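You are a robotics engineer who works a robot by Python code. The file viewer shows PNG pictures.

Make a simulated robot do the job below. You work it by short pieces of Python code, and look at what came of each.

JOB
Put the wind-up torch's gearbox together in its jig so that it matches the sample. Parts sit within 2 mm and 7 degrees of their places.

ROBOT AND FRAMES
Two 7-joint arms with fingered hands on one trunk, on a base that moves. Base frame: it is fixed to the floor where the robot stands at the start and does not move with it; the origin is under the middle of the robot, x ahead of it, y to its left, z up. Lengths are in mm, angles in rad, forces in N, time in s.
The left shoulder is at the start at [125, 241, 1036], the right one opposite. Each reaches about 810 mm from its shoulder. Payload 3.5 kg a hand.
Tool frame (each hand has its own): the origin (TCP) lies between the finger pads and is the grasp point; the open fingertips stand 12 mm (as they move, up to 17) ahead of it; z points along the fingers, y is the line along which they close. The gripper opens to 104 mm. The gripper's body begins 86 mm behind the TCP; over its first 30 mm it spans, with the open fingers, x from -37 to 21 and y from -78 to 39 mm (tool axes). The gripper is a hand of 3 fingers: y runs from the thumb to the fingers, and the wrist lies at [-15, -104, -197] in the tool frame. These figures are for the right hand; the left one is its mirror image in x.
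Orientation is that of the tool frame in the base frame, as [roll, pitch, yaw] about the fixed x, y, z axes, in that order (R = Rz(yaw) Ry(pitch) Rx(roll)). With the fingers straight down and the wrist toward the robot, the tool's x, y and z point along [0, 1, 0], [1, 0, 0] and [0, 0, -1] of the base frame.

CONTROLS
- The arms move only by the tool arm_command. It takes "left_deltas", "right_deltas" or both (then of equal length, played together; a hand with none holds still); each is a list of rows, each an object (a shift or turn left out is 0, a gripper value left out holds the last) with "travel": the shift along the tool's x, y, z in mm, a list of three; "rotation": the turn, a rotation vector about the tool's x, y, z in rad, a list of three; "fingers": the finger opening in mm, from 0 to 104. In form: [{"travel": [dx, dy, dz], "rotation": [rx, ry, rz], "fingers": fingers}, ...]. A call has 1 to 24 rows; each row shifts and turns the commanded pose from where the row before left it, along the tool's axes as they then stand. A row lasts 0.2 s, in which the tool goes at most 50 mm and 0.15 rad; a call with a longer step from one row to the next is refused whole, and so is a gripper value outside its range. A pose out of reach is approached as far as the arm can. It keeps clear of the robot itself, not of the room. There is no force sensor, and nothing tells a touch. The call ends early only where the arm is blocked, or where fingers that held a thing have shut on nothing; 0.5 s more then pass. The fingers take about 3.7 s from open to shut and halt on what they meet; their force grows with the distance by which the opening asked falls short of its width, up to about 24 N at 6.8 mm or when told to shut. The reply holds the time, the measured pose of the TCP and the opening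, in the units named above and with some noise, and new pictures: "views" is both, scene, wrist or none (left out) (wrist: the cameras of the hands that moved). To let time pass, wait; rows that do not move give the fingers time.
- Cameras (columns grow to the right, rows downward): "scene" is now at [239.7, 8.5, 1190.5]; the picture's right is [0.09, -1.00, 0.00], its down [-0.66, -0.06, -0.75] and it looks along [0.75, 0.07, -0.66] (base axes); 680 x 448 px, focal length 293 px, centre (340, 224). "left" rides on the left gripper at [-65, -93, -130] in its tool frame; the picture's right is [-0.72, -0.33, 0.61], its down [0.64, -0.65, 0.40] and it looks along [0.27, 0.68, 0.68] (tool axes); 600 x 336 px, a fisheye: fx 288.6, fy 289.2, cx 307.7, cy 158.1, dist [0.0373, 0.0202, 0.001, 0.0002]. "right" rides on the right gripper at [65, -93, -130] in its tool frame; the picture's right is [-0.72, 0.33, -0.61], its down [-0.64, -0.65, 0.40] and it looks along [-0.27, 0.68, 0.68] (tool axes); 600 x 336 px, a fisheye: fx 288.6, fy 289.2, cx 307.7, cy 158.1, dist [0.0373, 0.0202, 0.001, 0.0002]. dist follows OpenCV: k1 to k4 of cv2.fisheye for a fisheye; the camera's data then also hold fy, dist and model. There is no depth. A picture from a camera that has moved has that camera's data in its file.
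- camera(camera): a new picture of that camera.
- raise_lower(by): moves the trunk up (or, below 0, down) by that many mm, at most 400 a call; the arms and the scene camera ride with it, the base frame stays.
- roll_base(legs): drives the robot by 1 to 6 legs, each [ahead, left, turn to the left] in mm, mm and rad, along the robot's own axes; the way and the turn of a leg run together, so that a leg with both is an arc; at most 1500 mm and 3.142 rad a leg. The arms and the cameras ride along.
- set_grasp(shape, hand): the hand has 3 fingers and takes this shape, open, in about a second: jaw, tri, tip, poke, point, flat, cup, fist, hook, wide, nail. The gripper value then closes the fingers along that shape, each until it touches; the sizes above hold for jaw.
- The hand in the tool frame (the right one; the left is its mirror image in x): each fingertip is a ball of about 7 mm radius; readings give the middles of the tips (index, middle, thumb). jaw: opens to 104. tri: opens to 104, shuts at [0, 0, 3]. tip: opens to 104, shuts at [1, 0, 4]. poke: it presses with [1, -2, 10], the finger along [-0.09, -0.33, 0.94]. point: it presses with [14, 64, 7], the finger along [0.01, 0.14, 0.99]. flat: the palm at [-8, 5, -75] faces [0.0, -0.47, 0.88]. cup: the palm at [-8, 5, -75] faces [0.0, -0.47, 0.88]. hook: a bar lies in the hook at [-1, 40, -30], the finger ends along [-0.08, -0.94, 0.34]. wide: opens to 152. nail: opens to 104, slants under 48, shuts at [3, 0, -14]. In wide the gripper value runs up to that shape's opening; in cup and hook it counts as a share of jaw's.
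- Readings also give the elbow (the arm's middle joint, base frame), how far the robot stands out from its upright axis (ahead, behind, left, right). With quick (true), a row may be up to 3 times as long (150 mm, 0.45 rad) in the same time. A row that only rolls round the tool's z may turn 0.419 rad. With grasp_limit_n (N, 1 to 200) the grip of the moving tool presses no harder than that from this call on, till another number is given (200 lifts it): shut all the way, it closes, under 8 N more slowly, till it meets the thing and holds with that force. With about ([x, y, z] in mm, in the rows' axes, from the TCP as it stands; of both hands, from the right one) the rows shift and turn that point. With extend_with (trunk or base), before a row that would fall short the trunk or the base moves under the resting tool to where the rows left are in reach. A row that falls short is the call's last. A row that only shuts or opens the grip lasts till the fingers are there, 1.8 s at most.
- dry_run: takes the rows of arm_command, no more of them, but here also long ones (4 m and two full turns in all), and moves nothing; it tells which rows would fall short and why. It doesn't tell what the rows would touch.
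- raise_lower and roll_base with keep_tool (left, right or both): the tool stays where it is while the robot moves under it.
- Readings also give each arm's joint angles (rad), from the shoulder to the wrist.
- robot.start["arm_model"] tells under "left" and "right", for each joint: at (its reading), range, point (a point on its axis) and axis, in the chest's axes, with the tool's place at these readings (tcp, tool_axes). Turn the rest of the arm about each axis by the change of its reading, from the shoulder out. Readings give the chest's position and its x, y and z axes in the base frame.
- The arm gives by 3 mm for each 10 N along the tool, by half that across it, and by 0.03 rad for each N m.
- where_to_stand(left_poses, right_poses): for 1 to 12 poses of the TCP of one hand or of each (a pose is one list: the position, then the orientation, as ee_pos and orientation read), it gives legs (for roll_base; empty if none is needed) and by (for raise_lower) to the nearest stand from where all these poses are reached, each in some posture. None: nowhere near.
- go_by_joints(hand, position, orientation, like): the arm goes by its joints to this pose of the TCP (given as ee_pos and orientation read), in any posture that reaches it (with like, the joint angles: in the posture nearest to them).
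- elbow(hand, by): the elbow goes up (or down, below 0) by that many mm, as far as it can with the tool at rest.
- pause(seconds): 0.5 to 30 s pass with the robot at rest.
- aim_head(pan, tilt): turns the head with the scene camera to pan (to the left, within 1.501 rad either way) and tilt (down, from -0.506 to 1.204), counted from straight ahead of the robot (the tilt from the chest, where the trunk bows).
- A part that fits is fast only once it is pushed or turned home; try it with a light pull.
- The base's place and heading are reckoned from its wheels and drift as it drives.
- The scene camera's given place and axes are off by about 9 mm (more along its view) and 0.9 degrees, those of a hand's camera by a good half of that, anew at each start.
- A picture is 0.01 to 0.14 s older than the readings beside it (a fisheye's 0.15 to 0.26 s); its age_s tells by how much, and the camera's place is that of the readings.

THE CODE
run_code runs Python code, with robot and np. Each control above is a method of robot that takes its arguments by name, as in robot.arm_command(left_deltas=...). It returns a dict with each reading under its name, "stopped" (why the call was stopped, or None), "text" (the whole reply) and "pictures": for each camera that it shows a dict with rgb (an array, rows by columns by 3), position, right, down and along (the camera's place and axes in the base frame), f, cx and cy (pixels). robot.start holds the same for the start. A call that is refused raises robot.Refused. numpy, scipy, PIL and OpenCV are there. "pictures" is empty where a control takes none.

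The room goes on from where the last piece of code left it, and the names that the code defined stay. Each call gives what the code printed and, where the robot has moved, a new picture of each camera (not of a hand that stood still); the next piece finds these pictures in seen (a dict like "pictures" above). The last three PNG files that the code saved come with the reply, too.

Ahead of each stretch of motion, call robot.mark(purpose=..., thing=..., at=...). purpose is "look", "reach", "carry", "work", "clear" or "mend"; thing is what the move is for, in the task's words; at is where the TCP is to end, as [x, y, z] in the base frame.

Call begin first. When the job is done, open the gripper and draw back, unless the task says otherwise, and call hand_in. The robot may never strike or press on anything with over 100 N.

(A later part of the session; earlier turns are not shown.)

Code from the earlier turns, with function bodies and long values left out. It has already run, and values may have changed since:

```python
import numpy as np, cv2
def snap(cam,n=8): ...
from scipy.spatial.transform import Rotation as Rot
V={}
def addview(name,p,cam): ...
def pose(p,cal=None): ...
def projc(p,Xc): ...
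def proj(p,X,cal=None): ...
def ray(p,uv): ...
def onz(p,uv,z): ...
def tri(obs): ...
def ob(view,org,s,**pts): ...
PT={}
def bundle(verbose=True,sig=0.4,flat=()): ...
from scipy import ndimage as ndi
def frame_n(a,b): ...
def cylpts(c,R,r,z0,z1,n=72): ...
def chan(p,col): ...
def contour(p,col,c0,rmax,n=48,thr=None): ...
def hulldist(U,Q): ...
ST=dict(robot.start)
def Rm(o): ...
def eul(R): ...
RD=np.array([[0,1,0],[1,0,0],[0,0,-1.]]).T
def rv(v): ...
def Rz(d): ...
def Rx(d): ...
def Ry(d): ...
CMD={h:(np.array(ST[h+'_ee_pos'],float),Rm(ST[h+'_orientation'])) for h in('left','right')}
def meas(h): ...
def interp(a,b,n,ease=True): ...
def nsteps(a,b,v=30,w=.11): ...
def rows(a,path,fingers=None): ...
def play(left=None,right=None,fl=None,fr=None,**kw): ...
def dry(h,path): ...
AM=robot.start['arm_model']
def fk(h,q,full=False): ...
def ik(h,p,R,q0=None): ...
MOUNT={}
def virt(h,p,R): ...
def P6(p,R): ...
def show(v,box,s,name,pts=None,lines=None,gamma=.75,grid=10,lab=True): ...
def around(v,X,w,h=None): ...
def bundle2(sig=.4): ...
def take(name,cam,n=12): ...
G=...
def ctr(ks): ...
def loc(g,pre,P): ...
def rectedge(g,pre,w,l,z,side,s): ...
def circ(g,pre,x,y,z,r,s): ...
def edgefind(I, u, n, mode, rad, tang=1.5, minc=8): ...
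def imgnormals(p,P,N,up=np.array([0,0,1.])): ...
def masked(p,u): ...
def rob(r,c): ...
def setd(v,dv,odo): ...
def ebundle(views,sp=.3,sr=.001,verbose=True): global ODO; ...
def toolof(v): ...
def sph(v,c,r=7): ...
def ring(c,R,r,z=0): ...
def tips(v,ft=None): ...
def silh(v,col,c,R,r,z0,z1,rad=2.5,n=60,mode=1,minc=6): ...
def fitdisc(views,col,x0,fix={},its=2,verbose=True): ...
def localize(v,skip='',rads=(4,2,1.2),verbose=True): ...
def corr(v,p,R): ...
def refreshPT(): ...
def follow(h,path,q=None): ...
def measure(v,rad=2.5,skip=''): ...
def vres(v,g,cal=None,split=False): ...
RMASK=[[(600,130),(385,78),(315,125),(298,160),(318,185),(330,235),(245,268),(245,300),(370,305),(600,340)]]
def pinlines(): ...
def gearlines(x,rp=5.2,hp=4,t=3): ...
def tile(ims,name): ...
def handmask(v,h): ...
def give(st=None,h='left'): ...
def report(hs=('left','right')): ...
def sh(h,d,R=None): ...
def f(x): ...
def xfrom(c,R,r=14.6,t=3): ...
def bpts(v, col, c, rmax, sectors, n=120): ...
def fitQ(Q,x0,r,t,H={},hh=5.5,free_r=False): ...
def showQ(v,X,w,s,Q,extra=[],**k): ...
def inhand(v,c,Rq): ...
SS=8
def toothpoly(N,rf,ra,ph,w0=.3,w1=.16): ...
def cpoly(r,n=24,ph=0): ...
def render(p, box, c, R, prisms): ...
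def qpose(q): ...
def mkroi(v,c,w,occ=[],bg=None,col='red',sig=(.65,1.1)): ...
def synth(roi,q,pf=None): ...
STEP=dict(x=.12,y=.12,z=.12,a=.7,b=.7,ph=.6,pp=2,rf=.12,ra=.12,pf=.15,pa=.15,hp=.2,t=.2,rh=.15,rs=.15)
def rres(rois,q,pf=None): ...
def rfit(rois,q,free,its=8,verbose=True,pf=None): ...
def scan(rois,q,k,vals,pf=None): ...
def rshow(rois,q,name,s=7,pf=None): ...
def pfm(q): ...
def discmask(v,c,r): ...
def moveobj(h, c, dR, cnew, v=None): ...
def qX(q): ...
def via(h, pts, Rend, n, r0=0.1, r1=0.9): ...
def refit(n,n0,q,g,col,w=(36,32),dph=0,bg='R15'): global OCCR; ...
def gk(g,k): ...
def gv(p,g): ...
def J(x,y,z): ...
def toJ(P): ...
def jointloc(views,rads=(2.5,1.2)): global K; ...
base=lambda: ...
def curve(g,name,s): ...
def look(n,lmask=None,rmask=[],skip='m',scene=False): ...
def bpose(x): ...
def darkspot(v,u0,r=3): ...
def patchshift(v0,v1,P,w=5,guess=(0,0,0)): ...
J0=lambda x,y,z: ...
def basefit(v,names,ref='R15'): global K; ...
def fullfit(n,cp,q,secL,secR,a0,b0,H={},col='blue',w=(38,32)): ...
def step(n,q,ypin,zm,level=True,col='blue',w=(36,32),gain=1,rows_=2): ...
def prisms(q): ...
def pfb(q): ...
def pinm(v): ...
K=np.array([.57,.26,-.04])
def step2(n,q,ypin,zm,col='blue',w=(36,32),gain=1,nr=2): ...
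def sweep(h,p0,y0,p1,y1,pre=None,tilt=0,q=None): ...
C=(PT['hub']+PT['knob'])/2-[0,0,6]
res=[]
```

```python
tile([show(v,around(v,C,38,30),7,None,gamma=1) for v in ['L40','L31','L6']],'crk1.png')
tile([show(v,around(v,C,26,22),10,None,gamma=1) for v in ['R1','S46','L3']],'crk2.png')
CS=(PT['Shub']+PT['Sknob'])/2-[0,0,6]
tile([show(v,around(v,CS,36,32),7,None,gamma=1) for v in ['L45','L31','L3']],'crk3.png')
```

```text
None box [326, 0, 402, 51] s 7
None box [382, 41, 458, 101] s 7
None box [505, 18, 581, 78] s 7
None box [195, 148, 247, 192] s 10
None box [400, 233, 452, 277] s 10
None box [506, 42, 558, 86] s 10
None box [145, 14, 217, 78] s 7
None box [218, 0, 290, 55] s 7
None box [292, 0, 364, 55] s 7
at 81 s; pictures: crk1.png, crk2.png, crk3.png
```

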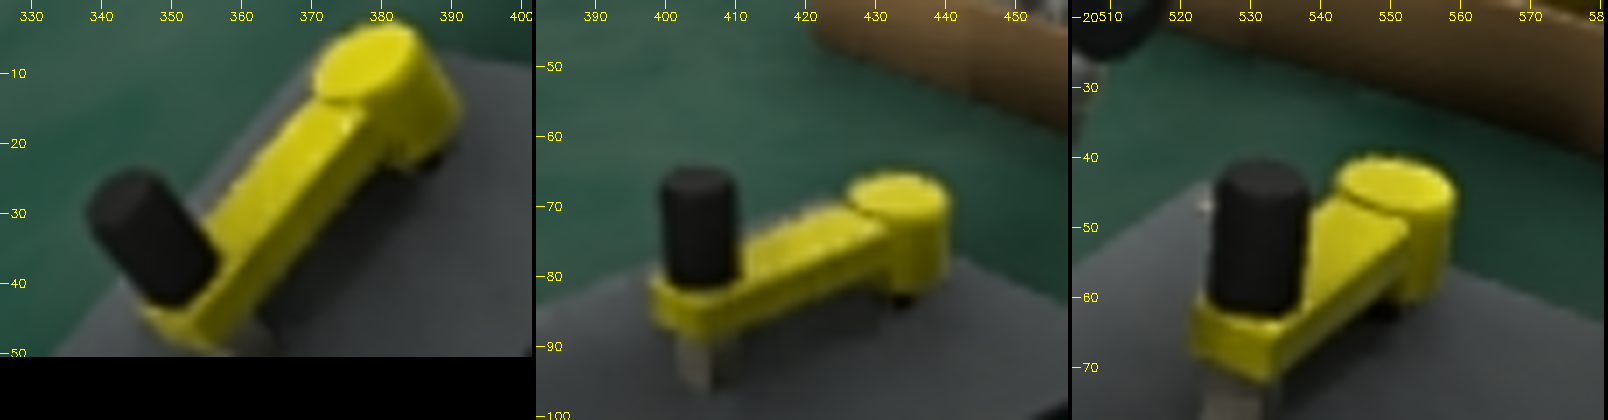

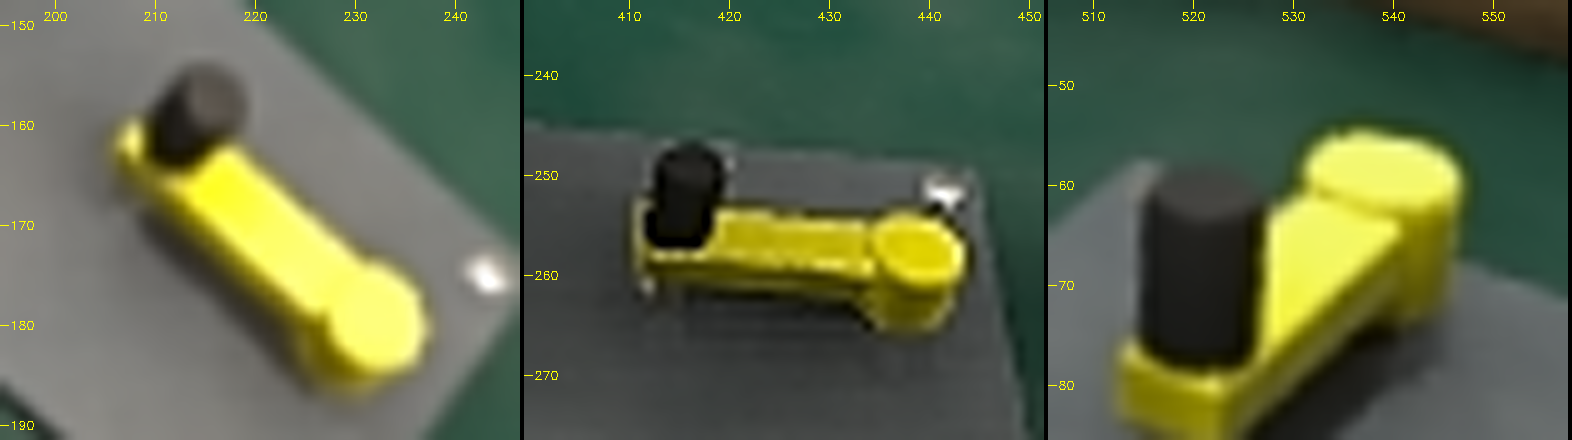

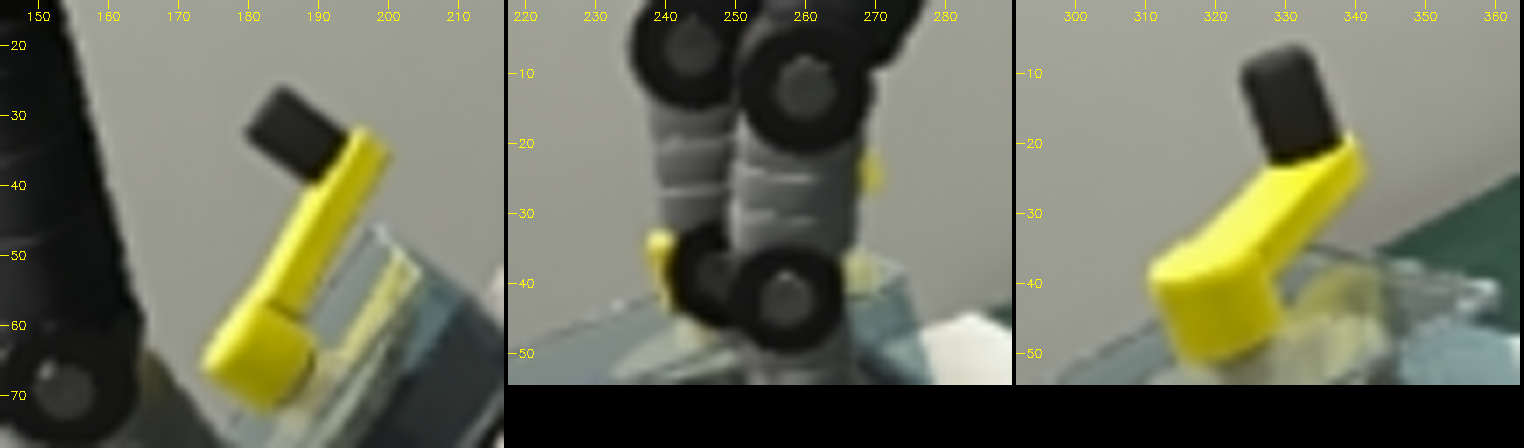

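```python
def crank_prisms(q):
    # frame: origin on the hub's axis at its top, x along the arm
    r,w=q['R'],q['w']; a0=np.arcsin(min(w/r,.99)); arc=[(r*np.cos(a),r*np.sin(a)) for a in np.linspace(a0,-a0,7)]
    Q=Rz(q['ph'])[:2,:2].T
    return [(cpoly(r,32)@Q,-q['H'],0,2),(np.array([(q['L'],-w),(q['L'],w)]+arc)@Q,-q['d1'],-q['d0'],2),((cpoly(q['kr'],24)+[q['kd'],0])@Q,-q['d0'],q['kh'],3)]
def crender(p,box,q):
    c,R=qpose(q); P=crank_prisms(q); cp=R.T@(pose(p)[1]-c)
    if (Rz(-q['ph'])@cp)[0]<6: P=[P[1],P[2],P[0]]
    w,h=box[2]-box[0],box[3]-box[1]; A=np.zeros((h*SS,w*SS,3),np.uint8)
    tf=lambda P:np.round(((proj(p,P@R.T+c)-box[:2]+.5)*SS-.5)*16).astype(np.int32)
    for poly,z0,z1,lab in P:
        n=len(poly); T=tf(np.c_[poly,np.full(n,z1)]); Bt=tf(np.c_[poly,np.full(n,z0)]); e=np.roll(poly,-1,0)-poly; nn=np.c_[e[:,1],-e[:,0]]; nn/=np.linalg.norm(nn,axis=1)[:,None]
        d=cp[:2]-(poly+e/2)
        for i in np.argsort(-np.linalg.norm(d,axis=1)):
            if nn[i]@d[i]>0: j=(i+1)%n; cv2.fillConvexPoly(A,np.array([T[i],T[j],Bt[j],Bt[i]]),(1 if lab==2 else 4,int(128+100*nn[i,0]),int(128+100*nn[i,1])),8,4)
        cv2.fillPoly(A,[T],(lab,128,128),8,4)
    L=A[...,0]; ds=lambda m:cv2.resize(m.astype(np.float32),(w,h),interpolation=cv2.INTER_AREA); s=L==1
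    return np.stack([ds(L==0),ds(s),ds(L==2),ds(L==3),ds(L==4),ds(s*(A[...,1]-128.)/100),ds(s*(A[...,2]-128.)/100)],-1)
_synth=globals().get('_synth',synth)
def synth(roi,q,pf=None):
    if 'kd' not in q: return _synth(roi,q,pf)
    Cc=crender(V[roi['v']],roi['box'],q); h,w=Cc.shape[:2]
    yy,xx=np.mgrid[:h,:w]; xx=xx/w*2-1; yy=yy/h*2-1; p1=[1,xx,yy]; p2=p1+[xx*xx,xx*yy,yy*yy]; out=[]
    if 'W' not in roi: roi['W']=roi['M']&(ndi.distance_transform_edt(Cc[...,0]>.5)<3.5)
    M=roi['W']
    for k,I in enumerate(roi['I']):
        D=ndi.gaussian_filter(Cc,(roi['sig'][k],roi['sig'][k],0))
        b=np.stack([D[...,0]*m for m in p2]+[D[...,i] for i in range(1,7)],-1); A=b[M]; co=np.linalg.solve(A.T@A+1e-3*np.eye(A.shape[1]),A.T@I[M]); out.append(b@co)
    return out
STEP.update({k:.15 for k in('R','w','H','L','d0','d1','kr','kd','kh')})
QC=dict(x=702.3,y=-138.1,z=826,a=0,b=0,ph=85.5,R=8,w=5,H=15,L=46,d0=2,d1=8,kr=5,kd=40.5,kh=13)
vs=['L40','L31','L6','L3','L9','R1','S1','L30']
print([(v,V[v].get('d') is not None) for v in vs])
for it in range(3):
    RO=[mkroi(v,C,34 if v[0]=='L' else 24,col='yellow') for v in vs]
    QC=rfit(RO,QC,['x','y','z','ph']+(['R','w','H','L','d0','d1','kr','kd','kh'] if it else []),6)
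rshow(RO[:6],QC,'crfit.png',4)
```

```text
[('L40', True), ('L31', True), ('L6', True), ('L3', True), ('L9', True), ('R1', True), ('S1', True), ('L30', True)]
x=705.22(0.03) y=-138.16(0.04) z=823.35(0.03) ph=88.26(0.06) rms 6.943 J [ 115.32 -194.63  823.35]
x=705.38(0.02) y=-138.34(0.03) z=822.97(0.02) ph=87.26(0.06) R=8.19(0.02) w=6.17(0.02) H=11.90(0.08) L=45.94(0.06) d0=1.12(0.03) d1=7.62(0.05) kr=5.78(0.02) kd=39.92(0.05) kh=15.27(0.07) rms 5.76 J [ 115.49 -194.8   822.97]
x=705.39(0.02) y=-138.36(0.03) z=822.93(0.02) ph=87.48(0.06) R=8.16(0.02) w=6.09(0.02) H=11.91(0.09) L=45.90(0.06) d0=1.11(0.03) d1=7.48(0.06) kr=5.69(0.02) kd=39.94(0.05) kh=14.99(0.08) rms 5.763 J [ 115.5  -194.82  822.93]
at 81 s; pictures: crfit.png
```

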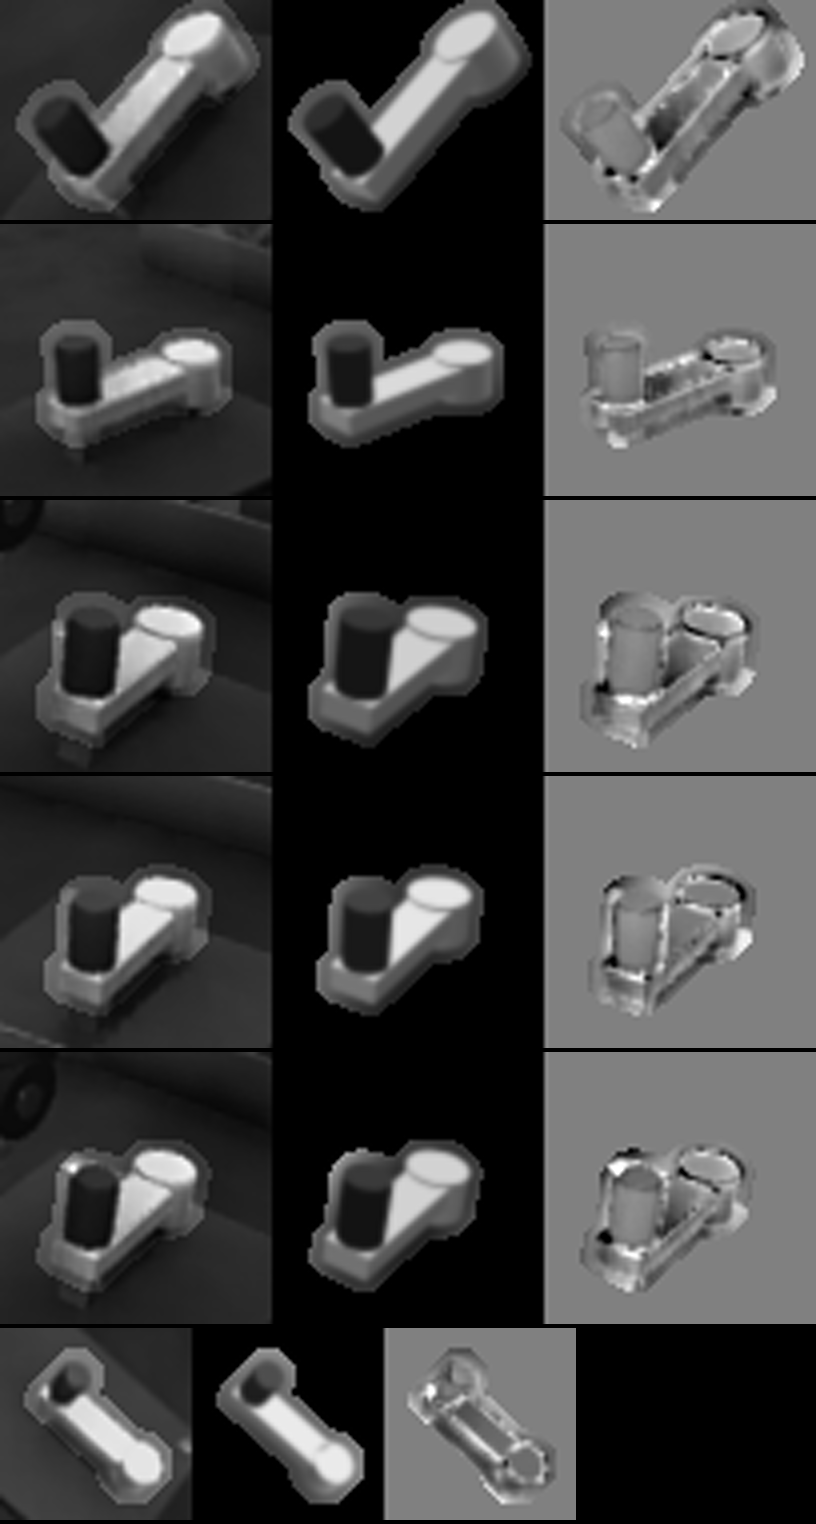

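```python
QC['H']=15
RO=[mkroi(v,C,40 if v[0]=='L' else 24,col='yellow') for v in vs]
print(scan(RO,QC,'H',np.arange(11,18,.5))[1])
QS={**QC,'x':838.8,'y':21.8,'z':896,'ph':-58}
vs2=['L45','L3','L6','L9','R1','S1','L1']
for it in range(3):
    RS=[mkroi(v,CS,34 if v[0]=='L' else 24,col='yellow') for v in vs2]
    QS=rfit(RS,QS,['x','y','z','ph']+(['H'] if it else []),6)
rshow(RS,QS,'crfit2.png',4)
for tx in (0,5,10):
  for ty in (0,15,25):
    for (y0,y1) in ((177.5,32),):
        for p,y in (([705.4,-120,823],y0),([608,17,853],y1)):
            R=Rz(y)@Rx(-ty)@Ry(tx)@RD
            q,e=ik('right',np.array(p,float),R); print(tx,ty,y,q.round(2),round(e,1),fk('right',q,True)[2][5].round())
print({k:ST[k] for k in ST if 'stand' in k or 'base' in k})
```

```text
[5.78 5.76 5.75 5.77 5.81 5.87 5.94 6.   6.06 6.1  6.14 6.17 6.2  6.22]
x=848.58(0.06) y=21.33(0.04) z=890.94(0.03) ph=-57.45(0.10) rms 6.314 J [250.91 -28.48 890.94]
x=848.71(0.06) y=21.15(0.03) z=890.74(0.02) ph=-56.89(0.09) H=12.17(0.06) rms 5.948 J [251.05 -28.65 890.74]
x=848.71(0.05) y=21.15(0.03) z=890.74(0.02) ph=-56.89(0.08) H=12.17(0.06) rms 5.819 J [251.05 -28.65 890.74]
0 0 177.5 [ 1.97 -0.15 -2.57  0.3   2.81 -2.01 -2.76] 5.0 [ 805. -111. 1021.]
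0 0 32 [ 1.57  0.34 -1.22  2.07  0.87 -1.58  0.99] 0.0 [ 527.  -51. 1050.]
0 15 177.5 [ 1.85  0.1  -1.63  0.49  2.13 -2.01 -2.69] 0.0 [ 808. -161. 1017.]
0 15 32 [ 1.65  0.21 -1.33  2.05  0.76 -1.77  0.98] 0.0 [ 500.   -7. 1047.]
0 25 177.5 [ 1.76  0.19 -1.36  0.59  2.01 -2.01 -2.71] 0.0 [ 807. -194. 1008.]
0 25 32 [ 1.7   0.12 -1.42  2.02  0.69 -1.88  0.96] 0.0 [ 483.   21. 1038.]
5 0 177.5 [ 1.87  0.06 -1.6   0.6   1.92 -2.01 -2.48] 0.0 [ 793. -109. 1029.]
5 0 32 [ 1.66  0.33 -1.27  1.99  0.99 -1.56  0.99] 0.0 [ 542.  -42. 1059.]
5 15 177.5 [ 1.73  0.21 -1.23  0.78  1.8  -2.   -2.5 ] 0.0 [ 790. -162. 1026.]
5 15 32 [ 1.73  0.19 -1.37  1.97  0.89 -1.75  1.  ] 0.0 [ 514.    4. 1056.]
5 25 177.5 [ 1.67  0.29 -1.14  0.83  1.85 -1.96 -2.56] 0.0 [ 789. -197. 1016.]
5 25 32 [ 1.77  0.1  -1.45  1.94  0.82 -1.87  0.99] 0.0 [ 496.   33. 1046.]
10 0 177.5 [ 1.79  0.15 -1.37  0.84  1.72 -2.   -2.34] 0.0 [ 775. -108. 1035.]
10 0 32 [ 1.74  0.3  -1.33  1.91  1.12 -1.54  0.98] 0.0 [ 558.  -32. 1065.]
10 15 177.5 [ 1.72  0.3  -1.24  0.97  1.8  -1.91 -2.41] 0.0 [ 772. -163. 1032.]
10 15 32 [ 1.8   0.16 -1.42  1.88  1.01 -1.73  1.  ] 0.0 [ 528.   15. 1062.]
10 25 177.5 [ 1.65  0.37 -1.15  1.01  1.85 -1.87 -2.48] 0.0 [ 771. -199. 1022.]
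10 25 32 [ 1.83  0.07 -1.49  1.85  0.95 -1.85  1.  ] 0.0 [ 510.   45. 1052.]
{'stands out': [655.0, 240.0, 409.0, 442.0]}
at 81 s; pictures: crfit2.png
```

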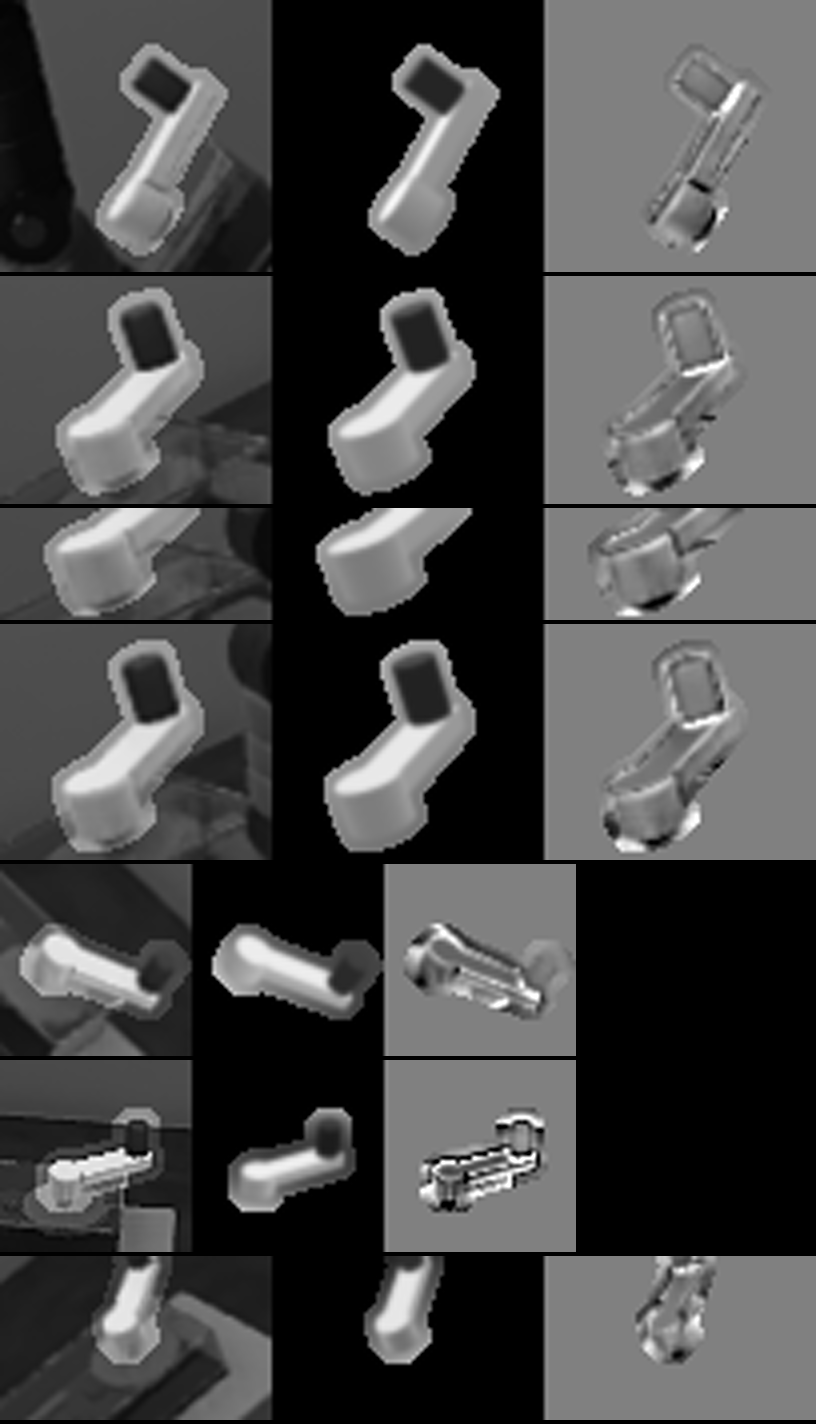

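```python
def balls(h,p,R,elb=None,w=60):
    sg=1 if h=='right' else -1; o=w/2+7
    L=[([6*sg,o,3],10),([-11*sg,o,3],10),([-2*sg,o+18,-30],22),([-2*sg,o+12,-60],24),([-3*sg,35,-85],30),([0,-o,3],11),([0,-o-8,-30],15),([0,-40,-65],22),([-3*sg,-10,-110],38),([-8*sg,-55,-150],42),([-15*sg,-104,-197],55),([65*sg,-98,-138],26),([35*sg,-85,-150],22)]
    P=[R@np.array(c,float)+p for c,r in L]; r=[r for c,r in L]
    if elb is not None:
        wr=R@np.array([-15*sg,-104,-197.])+p
        for s in np.linspace(.15,1,7): P.append(wr+(elb-wr)*s); r.append(45+10*s)
    return np.array(P),np.array(r,float)
def gap(a,b): return (np.linalg.norm(a[0][:,None]-b[0][None],axis=2)-a[1][:,None]-b[1][None]).min()
def arcpath(p0,y0,p1,y1,n=12,up=45): return [(np.array(p0)*(1-s)+np.array(p1)*s+[0,0,up*np.sin(np.pi*s)],Rz(y0+(y1-y0)*s)@RD) for s in np.linspace(0,1,n)]
LP=arcpath(CMD['left'][0],-15,[709.6,31,822],0.5)+arcpath([709.6,31,822],.5,[599,64,826],-182.7)+arcpath([599,64,826],-182.7,[706,-124,823],-2.5)+arcpath([706,-124,823],-2.5,[605,21,848],-147)
o=follow('left',LP); print(max(e for q,e,_ in o)); print(o[35][0],o[-1][0])
LB=[balls('left',p,R,x[2][3]) for (p,R),x in zip(LP,o)]; LBall=(np.concatenate([b[0] for b in LB]),np.concatenate([b[1] for b in LB]))
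print(MOUNT)
```

```text
0.001070742520529378
[ 1.81 -0.15 -1.54  1.26  0.86 -1.46  1.4 ] [ 1.67  0.22 -1.21  1.31  1.95 -1.76 -1.41]
{'left': (array([ -64.6,  -93.1, -128.7]), array([[-0.72,  0.64,  0.27],
       [-0.33, -0.65,  0.69],
       [ 0.61,  0.41,  0.68]])), 'right': (array([  65.28,  -93.15, -128.62]), array([[-0.72, -0.64, -0.27],
       [ 0.33, -0.65,  0.68],
       [-0.61,  0.4 ,  0.68]]))}
at 81 s; pictures: none, as the robot has not moved
```

```python
from scipy.optimize import minimize
TG=np.array([J(0,-29.5,850),J(0,-29.5,870),J(-47,-84,804),J(47,-84,804),J(27,58,830),J(-27,58,830),J(-47,84,804)])
TG2=np.array([[705,-138,815],[707,-98,830]])
RM=np.array(RMASK[0],np.float32); rg=np.array(AM['right']['range'])
def evalq(q,LBall=LBall,verbose=False,w2=1):
    p,R,pts=fk('right',q,True); b=balls('right',p,R,pts[3],74); v=virt('right',p,R)
    g=gap(b,LBall); floor=np.where((b[0][:,1]<-160)&(b[0][:,0]>470),862,np.where((b[0][:,0]>770)&(b[0][:,1]>-70),912,835)); fl=(b[0][:,2]-b[1]-floor).min()
    def vis(T):
        U=proj(v,T); return np.array([min(u[0],u[1],600-u[0],336-u[1],-cv2.pointPolygonTest(RM,(float(u[0]),float(u[1])),True)) for u in U])
    m=vis(TG); m2=vis(TG2); d=v['position']-J(0,-29.5,840)
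    lim=np.minimum(q-rg[:,0],rg[:,1]-q); ang=Rot.from_matrix(R@CMD['right'][1].T).magnitude()
    c=np.linalg.norm(d)+10*max(0,25-g)+10*max(0,25-fl)+3*np.maximum(0,15-m).sum()+w2*np.maximum(0,15-m2).sum()+500*np.maximum(0,.25-lim).sum()+25*ang+10*max(0,380-(b[0][:,0]-b[1]).min())*0
    if verbose: print('p',p.round(),'cam',v['position'].round(),'dist',np.linalg.norm(d).round(),'az',np.degrees(np.arctan2(d[1],d[0])).round(),'el',np.degrees(np.arcsin(d[2]/np.linalg.norm(d))).round(),'gap',g.round(),'fl',fl.round(),'vis',m.min().round(),m2.round(),'ang',np.degrees(ang).round(),'q',q.round(2),'z',R[:,2],'y',R[:,1],'elbow',pts[3].round())
    return c
rng=np.random.default_rng(0); sol=[]
for i in range(10):
    q0,_=ik('right',np.array([rng.uniform(500,760),rng.uniform(-300,-150),rng.uniform(900,1000)]),Rz(rng.uniform(30,110))@Ry(rng.uniform(-60,0))@RD)
    s=minimize(evalq,q0,method='Nelder-Mead',options=dict(maxfev=1200,initial_simplex=np.r_[[q0],q0+.15*np.eye(7)])); sol.append((s.fun,s.x))
for c,q in sorted(sol,key=lambda x:x[0]): print(round(c),end=' '); evalq(q,verbose=True)
```

```text
343 p [773. -89. 986.] cam [ 677. -221. 1039.] dist 332.0 az -73.0 el 37.0 gap 25.0 fl 82.0 vis 15.0 [16. 62.] ang 27.0 q [ 1.79  0.6  -1.11  1.28  2.07 -1.09 -1.16] z [ 0.35  0.38 -0.86] y [-0.1   0.93  0.36] elbow [ 500. -390. 1027.]
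348 p [ 765. -116.  982.] cam [ 656. -206. 1080.] dist 343.0 az -76.0 el 44.0 gap 25.0 fl 90.0 vis 15.0 [ 69. 114.] ang 11.0 q [ 1.84  0.59 -1.1   1.31  1.81 -1.23 -0.64] z [ 0.18  0.16 -0.97] y [0.25 0.95 0.2 ] elbow [ 502. -388. 1042.]
354 p [ 647. -222.  916.] cam [ 505. -243. 1010.] dist 336.0 az -109.0 el 30.0 gap 25.0 fl 25.0 vis 15.0 [86. 96.] ang 41.0 q [ 1.37  1.34 -0.92  2.26  1.26 -0.81  0.5 ] z [ 0.25  0.26 -0.93] y [0.82 0.46 0.35] elbow [ 327. -528. 1007.]
359 p [ 694. -218.  911.] cam [ 570. -258. 1023.] dist 344.0 az -96.0 el 32.0 gap 25.0 fl 25.0 vis 15.0 [ 86. 102.] ang 34.0 q [ 1.68  1.15 -1.21  1.9   1.65 -0.88  0.1 ] z [ 0.08  0.27 -0.96] y [0.78 0.59 0.23] elbow [ 384. -505. 1018.]
368 p [ 712. -218.  919.] cam [ 601. -254. 1045.] dist 352.0 az -89.0 el 36.0 gap 25.0 fl 38.0 vis 15.0 [ 92. 110.] ang 35.0 q [ 1.58  0.98 -0.97  1.72  1.62 -1.17  0.06] z [-0.02  0.22 -0.97] y [0.78 0.61 0.12] elbow [ 422. -477.  998.]
376 p [ 707. -164.  993.] cam [ 583. -255. 1068.] dist 368.0 az -93.0 el 38.0 gap 30.0 fl 96.0 vis 15.0 [15. 59.] ang 20.0 q [ 1.69  1.03 -1.08  1.76  2.   -0.83 -0.31] z [ 0.16  0.48 -0.86] y [0.53 0.69 0.49] elbow [ 413. -486. 1017.]
379 p [ 716. -193.  972.] cam [ 593. -312.  949.] dist 361.0 az -91.0 el 18.0 gap 25.0 fl 63.0 vis 15.0 [70. 97.] ang 41.0 q [ 1.22  1.12 -0.79  1.79  2.55 -0.64 -1.64] z [ 0.6   0.58 -0.55] y [-0.07  0.72  0.69] elbow [ 368. -504.  962.]
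379 p [ 687. -215.  951.] cam [ 548. -314.  932.] dist 362.0 az -98.0 el 15.0 gap 25.0 fl 44.0 vis 15.0 [ 96. 128.] ang 39.0 q [ 0.91  1.26 -0.59  1.97  2.61 -0.45 -1.61] z [ 0.62  0.54 -0.57] y [0.09 0.67 0.73] elbow [ 318. -523.  962.]
381 p [ 674. -206.  952.] cam [ 533. -293.  998.] dist 368.0 az -101.0 el 25.0 gap 25.0 fl 48.0 vis 15.0 [48. 61.] ang 32.0 q [ 1.12  1.28 -0.72  1.99  2.16 -0.51 -0.54] z [ 0.29  0.61 -0.74] y [0.55 0.52 0.65] elbow [ 329. -524.  980.]
636 p [ 485. -137.  969.] cam [ 361. -234. 1037.] dist 408.0 az -132.0 el 29.0 gap 25.0 fl 75.0 vis 15.0 [10. -7.] ang 10.0 q [ 1.23  1.47 -0.52  2.66  1.77 -0.73  0.01] z [ 0.27  0.34 -0.9 ] y [0.31 0.85 0.42] elbow [ 289. -539. 1029.]
at 81 s; pictures: none, as the robot has not moved
```

```python
LB2=(LBall[0],LBall[1]+12)
q0=sorted(sol,key=lambda x:x[0])[3][1]
def ev2(q):
    p,R,pts=fk('right',q,True); c=p+R@MOUNT['right'][0]
    return evalq(q,LB2)+5*max(0,918-p[2])+.5*max(0,c[2]-1005)+.5*max(0,575-c[0])
s=minimize(ev2,q0,method='Nelder-Mead',options=dict(maxfev=3000,initial_simplex=np.r_[[q0],q0+.1*np.eye(7)])); evalq(s.x,verbose=True)
pR,RR=fk('right',s.x); RR=Rot.from_matrix(RR).as_matrix()
v=virt('right',pR,RR); print(proj(v,TG),proj(v,TG2))
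# cover check: refit from the latest pictures
print({k:(len(r),round(float(np.median(r)),2)) for k,r in vres('R45',G,split=True).items()})
for v in ['L7','L8','L9','L10','L19','L20','L21','L31','L32','L33','L34','L35','L36','L37','L45']:
    t,R=toolof(v); c=V[v]['cmd']; print(v,c[0],t-c[0],np.degrees(Rot.from_matrix(R@c[1].T).as_rotvec()),V[v]['st']['left_gripper_width'],V[v]['st']['left_fingertips'])
show('R45',[160,115,270,300],5,'cov45.png',gamma=1)
```

```text
p [ 689. -232.  918.] cam [ 565. -268. 1031.] dist 357.0 az -96.0 el 32.0 gap 37.0 fl 32.0 vis 15.0 [ 97. 109.] ang 35.0 q [ 1.67  1.19 -1.18  1.91  1.65 -0.91  0.1 ] z [ 0.09  0.27 -0.96] y [0.79 0.57 0.23] elbow [ 374. -510. 1020.]
[[ 66.74  39.09]
 [ 69.3   21.56]
 [ 15.   108.99]
 [107.68 109.06]
 [ 88.02  20.19]
 [ 45.99  15.05]
 [ 30.94  22.43]] [[199.56 182.2 ]
 [190.8  139.82]]
{'jN': (3, 0.02), 'jF': (8, 0.02), 'jL': (6, 0.18), 'bN': (10, -0.09), 'tN': (13, 0.02), 'tF': (23, -0.09), 'tL': (4, -0.17), 'cN': (14, 0.13), 'cF': (13, 0.21), 'cL': (7, 0.1), 'cR': (6, 0.14), 'h': (10, -0.07)}
L7 [713.29 118.61 821.75] [0.21 0.31 0.02] [ 0.15 -0.05 -0.05] 17.6 [[-5.9, 13.6, 3.8], [11.2, 15.3, 3.0], [0.0, -15.4, 1.4]]
L8 [713.29 118.61 821.75] [0.21 0.31 0.03] [ 0.15 -0.05 -0.05] 17.6 [[-5.9, 13.6, 3.8], [11.2, 15.3, 3.0], [0.0, -15.4, 1.4]]
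L9 [713.29 123.71 855.75] [-0.43  0.72 -0.62] [ 0.19 -0.05 -0.04] 14.0 [[-5.2, 13.6, 4.5], [11.5, 14.3, 3.9], [-1.2, -15.3, 2.6]]
L10 [605.02  74.4  843.88] [0.66 1.92 0.43] [0.12 0.22 0.06] 12.5 [[-5.2, 13.6, 4.5], [10.9, 14.5, 4.7], [0.4, -14.9, 3.1]]
L19 [599.48  56.04 826.38] [-0.86 -0.25 -0.3 ] [ 0.26  0.33 -0.26] 25.1 [[-6.1, 16.6, 3.0], [10.9, 16.2, 2.6], [-0.8, -20.0, 2.0]]
L20 [599.07  56.05 825.98] [-0.13 -0.92  0.73] [-0.2  -0.22 -0.19] 18.3 [[-6.2, 13.6, 3.5], [10.8, 14.0, 3.0], [-0.6, -17.1, 3.3]]
L21 [599.07  56.05 825.98] [-0.11 -0.94  0.85] [-0.2  -0.24 -0.18] 18.3 [[-6.2, 13.6, 3.5], [10.8, 14.0, 3.0], [-0.6, -17.1, 3.3]]
L31 [599.01  59.66 833.16] [-0.01  1.23 -0.9 ] [ 0.04  0.09 -0.1 ] 35.6 [[-6.4, 26.2, 3.6], [11.0, 25.0, 4.6], [0.3, -24.7, 3.2]]
L32 [597.82  60.35 834.3 ] [ 0.15  0.55 -0.19] [ 0.01  0.07 -0.13] 27.5 [[-6.4, 19.8, 3.7], [12.6, 21.2, 3.8], [-1.4, -20.8, 3.1]]
L33 [598.34  54.48 836.05] [-0.02  0.5  -0.2 ] [ 0.01 -0.1  -0.04] 27.6 [[-5.5, 19.4, 2.9], [12.6, 21.2, 3.8], [0.7, -20.8, 2.7]]
L34 [598.9   54.   834.46] [0.27 0.05 0.32] [-0.13 -0.26  0.01] 27.2 [[-5.5, 19.4, 2.9], [11.0, 21.0, 3.5], [-1.3, -20.5, 2.8]]
L35 [599.12  54.88 833.15] [0.18 0.41 0.82] [-0.17 -0.23  0.01] 27.2 [[-5.5, 19.4, 2.9], [11.0, 21.0, 3.5], [-1.3, -20.5, 2.8]]
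L36 [599.07  54.55 831.23] [0.26 0.66 0.09] [-0.16 -0.24  0.01] 27.2 [[-5.5, 19.4, 2.9], [11.0, 21.0, 3.5], [-1.3, -20.5, 2.8]]
L37 [599.07  54.4  826.63] [0.36 0.78 0.17] [-0.13 -0.28  0.02] 38.4 [[-6.3, 26.1, 3.2], [11.2, 26.1, 4.1], [0.0, -27.2, 3.3]]
L45 [597.9   29.62 830.88] [-0.04  0.34 -0.7 ] [0.26 0.03 0.07] 45.7 [[-5.7, 31.2, 4.5], [11.4, 29.9, 4.1], [-0.4, -31.3, 2.7]]
cov45.png box [160, 115, 270, 300] s 5
at 81 s; pictures: cov45.png
```

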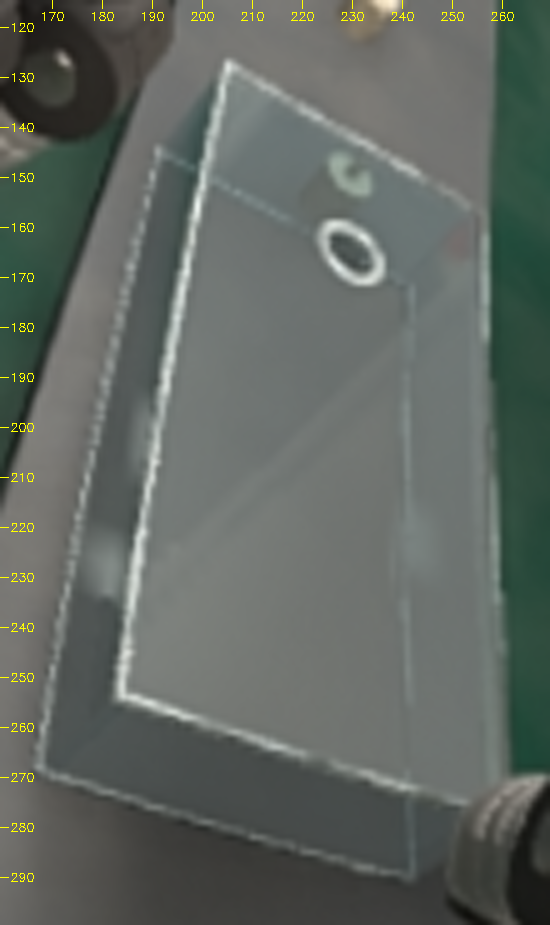

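```python
LB1=(np.concatenate([b[0] for b in LB[:24]]),np.concatenate([b[1] for b in LB[:24]])+10)
sol1=[]
for i in range(8):
    q0,_=ik('right',np.array([rng.uniform(600,760),rng.uniform(-160,-60),rng.uniform(870,930)]),Rz(rng.uniform(30,90))@Ry(rng.uniform(-50,0))@RD)
    s=minimize(lambda q:evalq(q,LB1,w2=0),q0,method='Nelder-Mead',options=dict(maxfev=1500,initial_simplex=np.r_[[q0],q0+.15*np.eye(7)])); sol1.append((s.fun,s.x))
sol1.sort(key=lambda x:x[0])
for c,q in sol1: print(round(c),end=' '); evalq(q,LB1,verbose=True)
```

```text
236 p [ 681. -102.  880.] cam [ 558. -112.  999.] dist 219.0 az -106.0 el 47.0 gap 25.0 fl 25.0 vis 15.0 [-25.  29.] ang 41.0 q [ 1.58  0.78 -1.13  2.04  1.07 -1.21  0.67] z [ 0.08  0.12 -0.99] y [0.84 0.53 0.13] elbow [ 464. -433.  981.]
244 p [ 666. -107.  891.] cam [ 521. -130.  981.] dist 228.0 az -115.0 el 38.0 gap 27.0 fl 27.0 vis 15.0 [-18.  24.] ang 37.0 q [ 1.29  0.83 -0.87  2.25  0.85 -1.16  0.63] z [ 0.27  0.2  -0.94] y [0.77 0.54 0.34] elbow [ 431. -449.  931.]
258 p [665. -97. 911.] cam [ 516. -150.  978.] dist 242.0 az -114.0 el 35.0 gap 25.0 fl 39.0 vis 15.0 [  4. -18.] ang 36.0 q [ 1.55  1.06 -1.28  2.26  0.74 -0.61  0.93] z [ 0.33  0.45 -0.83] y [0.69 0.48 0.54] elbow [ 402. -490.  991.]
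266 p [663. -93. 907.] cam [ 522. -188.  927.] dist 249.0 az -109.0 el 20.0 gap 25.0 fl 25.0 vis 16.0 [-36.  17.] ang 39.0 q [ 1.08  1.06 -0.97  2.11  1.71 -0.12 -0.28] z [ 0.33  0.72 -0.6 ] y [0.49 0.41 0.77] elbow [ 368. -492.  928.]
271 p [ 704. -105.  899.] cam [ 573. -211.  934.] dist 262.0 az -96.0 el 21.0 gap 25.0 fl 25.0 vis 17.0 [ 7. 33.] ang 21.0 q [ 1.38  0.97 -1.07  1.92  1.77 -0.5  -0.66] z [ 0.4   0.46 -0.79] y [0.24 0.78 0.58] elbow [ 412. -475.  958.]
278 p [ 745. -100.  891.] cam [ 640. -204.  979.] dist 277.0 az -80.0 el 30.0 gap 25.0 fl 25.0 vis 15.0 [30. 63.] ang 1.0 q [ 1.42  0.61 -0.83  1.48  1.69 -1.13 -0.62] z [ 0.11  0.33 -0.94] y [0.31 0.89 0.35] elbow [ 479. -397.  942.]
282 p [745. -99. 894.] cam [ 637. -216.  958.] dist 278.0 az -81.0 el 25.0 gap 25.0 fl 25.0 vis 15.0 [30. 74.] ang 10.0 q [ 1.45  0.71 -0.97  1.51  1.91 -0.93 -0.84] z [ 0.21  0.42 -0.88] y [0.2  0.87 0.46] elbow [ 467. -419.  952.]
368 p [ 624. -209.  936.] cam [ 477. -288.  896.] dist 347.0 az -111.0 el 9.0 gap 99.0 fl 25.0 vis 21.0 [54. 94.] ang 48.0 q [ 0.08  1.45 -0.07  2.26  0.74  0.34  0.22] z [ 0.7   0.55 -0.45] y [0.11 0.55 0.83] elbow [ 257. -540.  994.]
at 81 s; pictures: none, as the robot has not moved
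```

```python
Ra=fk('right',sol1[0][1])[1]; Rb=fk('right',sol1[4][1])[1]
Ra=Rot.from_matrix(Ra).as_matrix(); R1o=Ra@rv(.3*Rot.from_matrix(Ra.T@Rb).as_rotvec()); p1o=np.array([688,-108,888.])
q,e=ik('right',p1o,R1o); evalq(q,LB1,verbose=True)
RC=Rz(G['cyaw2'])@RD; cC=np.array([G['cx2'],G['cy2'],823.5]); pC=cC-RC@[2.0,-.3,0]-[0,.4,0]
n=13
lp=via('left',[CMD['left'][0]+[0,0,28],CMD['left'][0]+[22,0,44],pC+[-22,0,48],pC+[0,0,34],pC+[0,0,25]],RC,n,.3,.85)
rp=via('right',[(CMD['right'][0]+p1o)/2+[8,-5,8],p1o],R1o,9,0,1); rp+=[rp[-1]]*(n-9)
ol=follow('left',lp); orr=follow('right',rp)
for i in range(n): print(lp[i][0].round(),rp[i][0].round(),gap(balls('left',*lp[i],ol[i][2][3]),balls('right',*rp[i],orr[i][2][3],74)).round())
print(dry('left',lp)); print(dry('right',rp))
pP=J(0,0,827.5); RP=Rz(G['jyaw']+K[2]-180)@RD
print(dry('left',[(pC+[0,0,40],RC),(pC,RC),(pC+[0,0,50],RC)]+[(pC*(1-s)+pP*s+[0,0,55],Rz(-183*s)@RD) for s in np.linspace(.1,1,10)]+[(pP+[0,0,30],RP),(pP,RP),(pP-[0,0,6],RP)]))
```

```text
p [ 688. -108.  888.] cam [ 552. -148.  985.] dist 235.0 az -104.0 el 38.0 gap 27.0 fl 26.0 vis 4.0 [-7. 25.] ang 29.0 q [ 1.44  0.85 -1.    2.06  1.1  -1.02  0.4 ] z [ 0.2   0.21 -0.96] y [0.7  0.65 0.29] elbow [ 441. -451.  959.]
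[598.  30. 837.] [730. -14. 878.] 58.0
[598.  30. 846.] [728. -25. 882.] 58.0
[598.  30. 857.] [725. -38. 886.] 57.0
[603.  30. 867.] [720. -53. 889.] 54.0
[619.  30. 875.] [715. -68. 890.] 46.0
[635.  30. 875.] [707. -83. 890.] 43.0
[652.  30. 874.] [699. -94. 889.] 45.0
[669.  31. 873.] [ 692. -103.  889.] 52.0
[684.  31. 872.] [ 688. -108.  888.] 58.0
[698.  31. 868.] [ 688. -108.  888.] 59.0
[709.  31. 861.] [ 688. -108.  888.] 52.0
[710.  31. 854.] [ 688. -108.  888.] 51.0
[710.  31. 848.] [ 688. -108.  888.] 51.0
every row is in reach
left fingertips at the last pose, as now bent (base frame): [[741.0, 25.0, 845.0], [740.0, 42.0, 845.0], [679.0, 31.0, 846.0]]
every row is in reach
right fingertips at the last pose, as now bent (base frame): [[714.0, -75.0, 897.0], [726.0, -87.0, 897.0], [657.0, -136.0, 873.0]]
every row is in reach
left fingertips at the last pose, as now bent (base frame): [[569.0, 70.0, 818.0], [569.0, 53.0, 818.0], [630.0, 61.0, 819.0]]
at 81 s; pictures: scene
```

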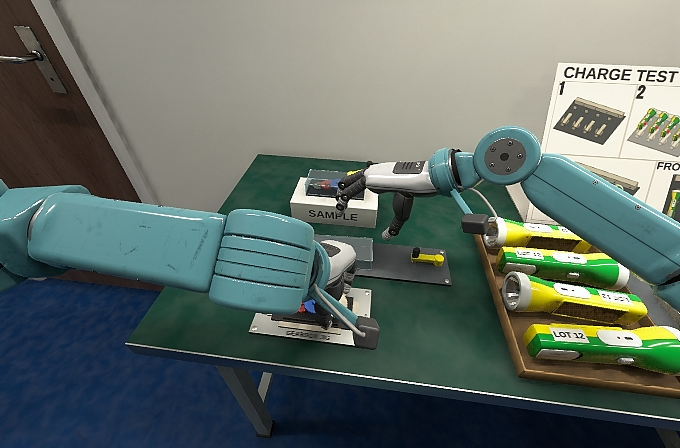

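```python
robot.mark(purpose='reach',thing='cover',at=[float(x) for x in pC])
fl=list(np.clip(np.linspace(47,47+4.5*12,13),47,74))
play(left=lp+[lp[-1]]*2,right=rp+[rp[-1]]*2,fl=fl+[74]*2)
look(47,lmask=[[(0,130),(215,80),(300,110),(330,170),(380,290),(355,336),(0,340)]],scene=True)
def coverlines(c,R,w=None,l=None,h=24.0):
    w=w or G['cw']; l=l or G['cl']; Q=np.array([[-w,-l,0],[w,-l,0],[w,l,0],[-w,l,0],[-w,-l,0]])
    return [Q@R.T+c,(Q-[0,0,h])@R.T+c,ring(c+R@[G['hx']*0,G['hy'],0],R,G['hr'])]
cl=coverlines(np.array([G['cx2'],G['cy2'],G['cz']]),Rz(G['cyaw2']))
show('L47',[0,0,600,336],2,'l47.png',lines=cl); show('R47',[0,0,600,336],2,'r47.png',lines=cl)
for v in('L47','R47'): print({k:(len(r),round(float(np.median(r)),2)) for k,r in vres(v,G,split=True).items()})
print(toolof('L47')[0]-CMD['left'][0],tips('L47'))
```

```text
left cmd [709.88  31.17 848.5 ] meas-cmd [0.22 0.63 1.5 ] fk-cmd [-0.08  0.24 -0.05] [-0.05 -0.   -0.1 ] w 75.4 [[-6.2, 43.0, 3.6], [11.5, 43.5, 3.4], [0.1, -45.2, 3.7]] q [1.829, 0.342, -1.492, 1.744, 0.909, -1.529, 1.398]
right cmd [ 688. -108.  888.] meas-cmd [-0.4  1.3 -0.7] fk-cmd [ 0.63  1.41 -0.33] [-0.05  0.03  0.12] w 74.3 [[6.3, 42.0, 4.9], [-10.8, 43.1, 3.2], [-0.3, -44.2, 3.0]] q [1.573, 0.89, -1.175, 2.053, 1.122, -0.922, 0.452]
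t 84.8 stopped None chest [216.9, 0.0, 1041.9]
L47 [617.2 -35.  978.5] in tool [ -66.55  -93.52 -128.18] [-0.31 -0.15  0.01] in cmd [ -65.29  -93.3  -130.  ]
R47 [ 551.8 -147.8  986.6] in tool [  64.12  -93.01 -131.26] [-0.1  -0.04  0.09] in cmd [  65.17  -92.74 -130.42]
   tool [709.64  31.62 849.16] minus cmd [-0.24  0.45  0.66] [-0.04  0.15  0.  ]
   tool [ 687.08 -107.57  889.21] minus cmd [-0.92  0.43  1.21] [-0.04  0.06  0.09]
mad [np.float64(0.07), np.float64(0.08)] [85, 204] [ 0.28  1.23 -0.36] [-0.75  0.47 -0.46]
l47.png box [0, 0, 600, 336] s 2
r47.png box [0, 0, 600, 336] s 2
{'jF': (10, -0.09), 'jR': (6, 0.03), 'tN': (18, -0.02), 'tF': (14, 0.01), 'tR': (5, -0.07), 'sN': (5, 0.08), 'sR': (7, -0.12), 'cN': (6, 0.04), 'cF': (6, 0.41), 'cR': (8, 0.11)}
{'jN': (24, 0.08), 'jF': (24, 0.03), 'jL': (14, -0.01), 'bN': (15, -0.13), 'bF': (15, 0.11), 'tN': (43, 0.07), 'tF': (13, 0.03), 'tL': (4, -0.13), 'sN': (10, 0.03), 'sL': (3, 0.38), 'cN': (8, -0.13), 'cF': (16, 0.05), 'cR': (8, 0.56), 'h': (7, -0.09)}
[-0.24  0.45  0.66] [[752.68  25.82 845.45]
 [753.02  43.52 845.64]
 [664.43  31.28 845.57]]
at 85 s; pictures: scene, right, left, l47.png, r47.png
```

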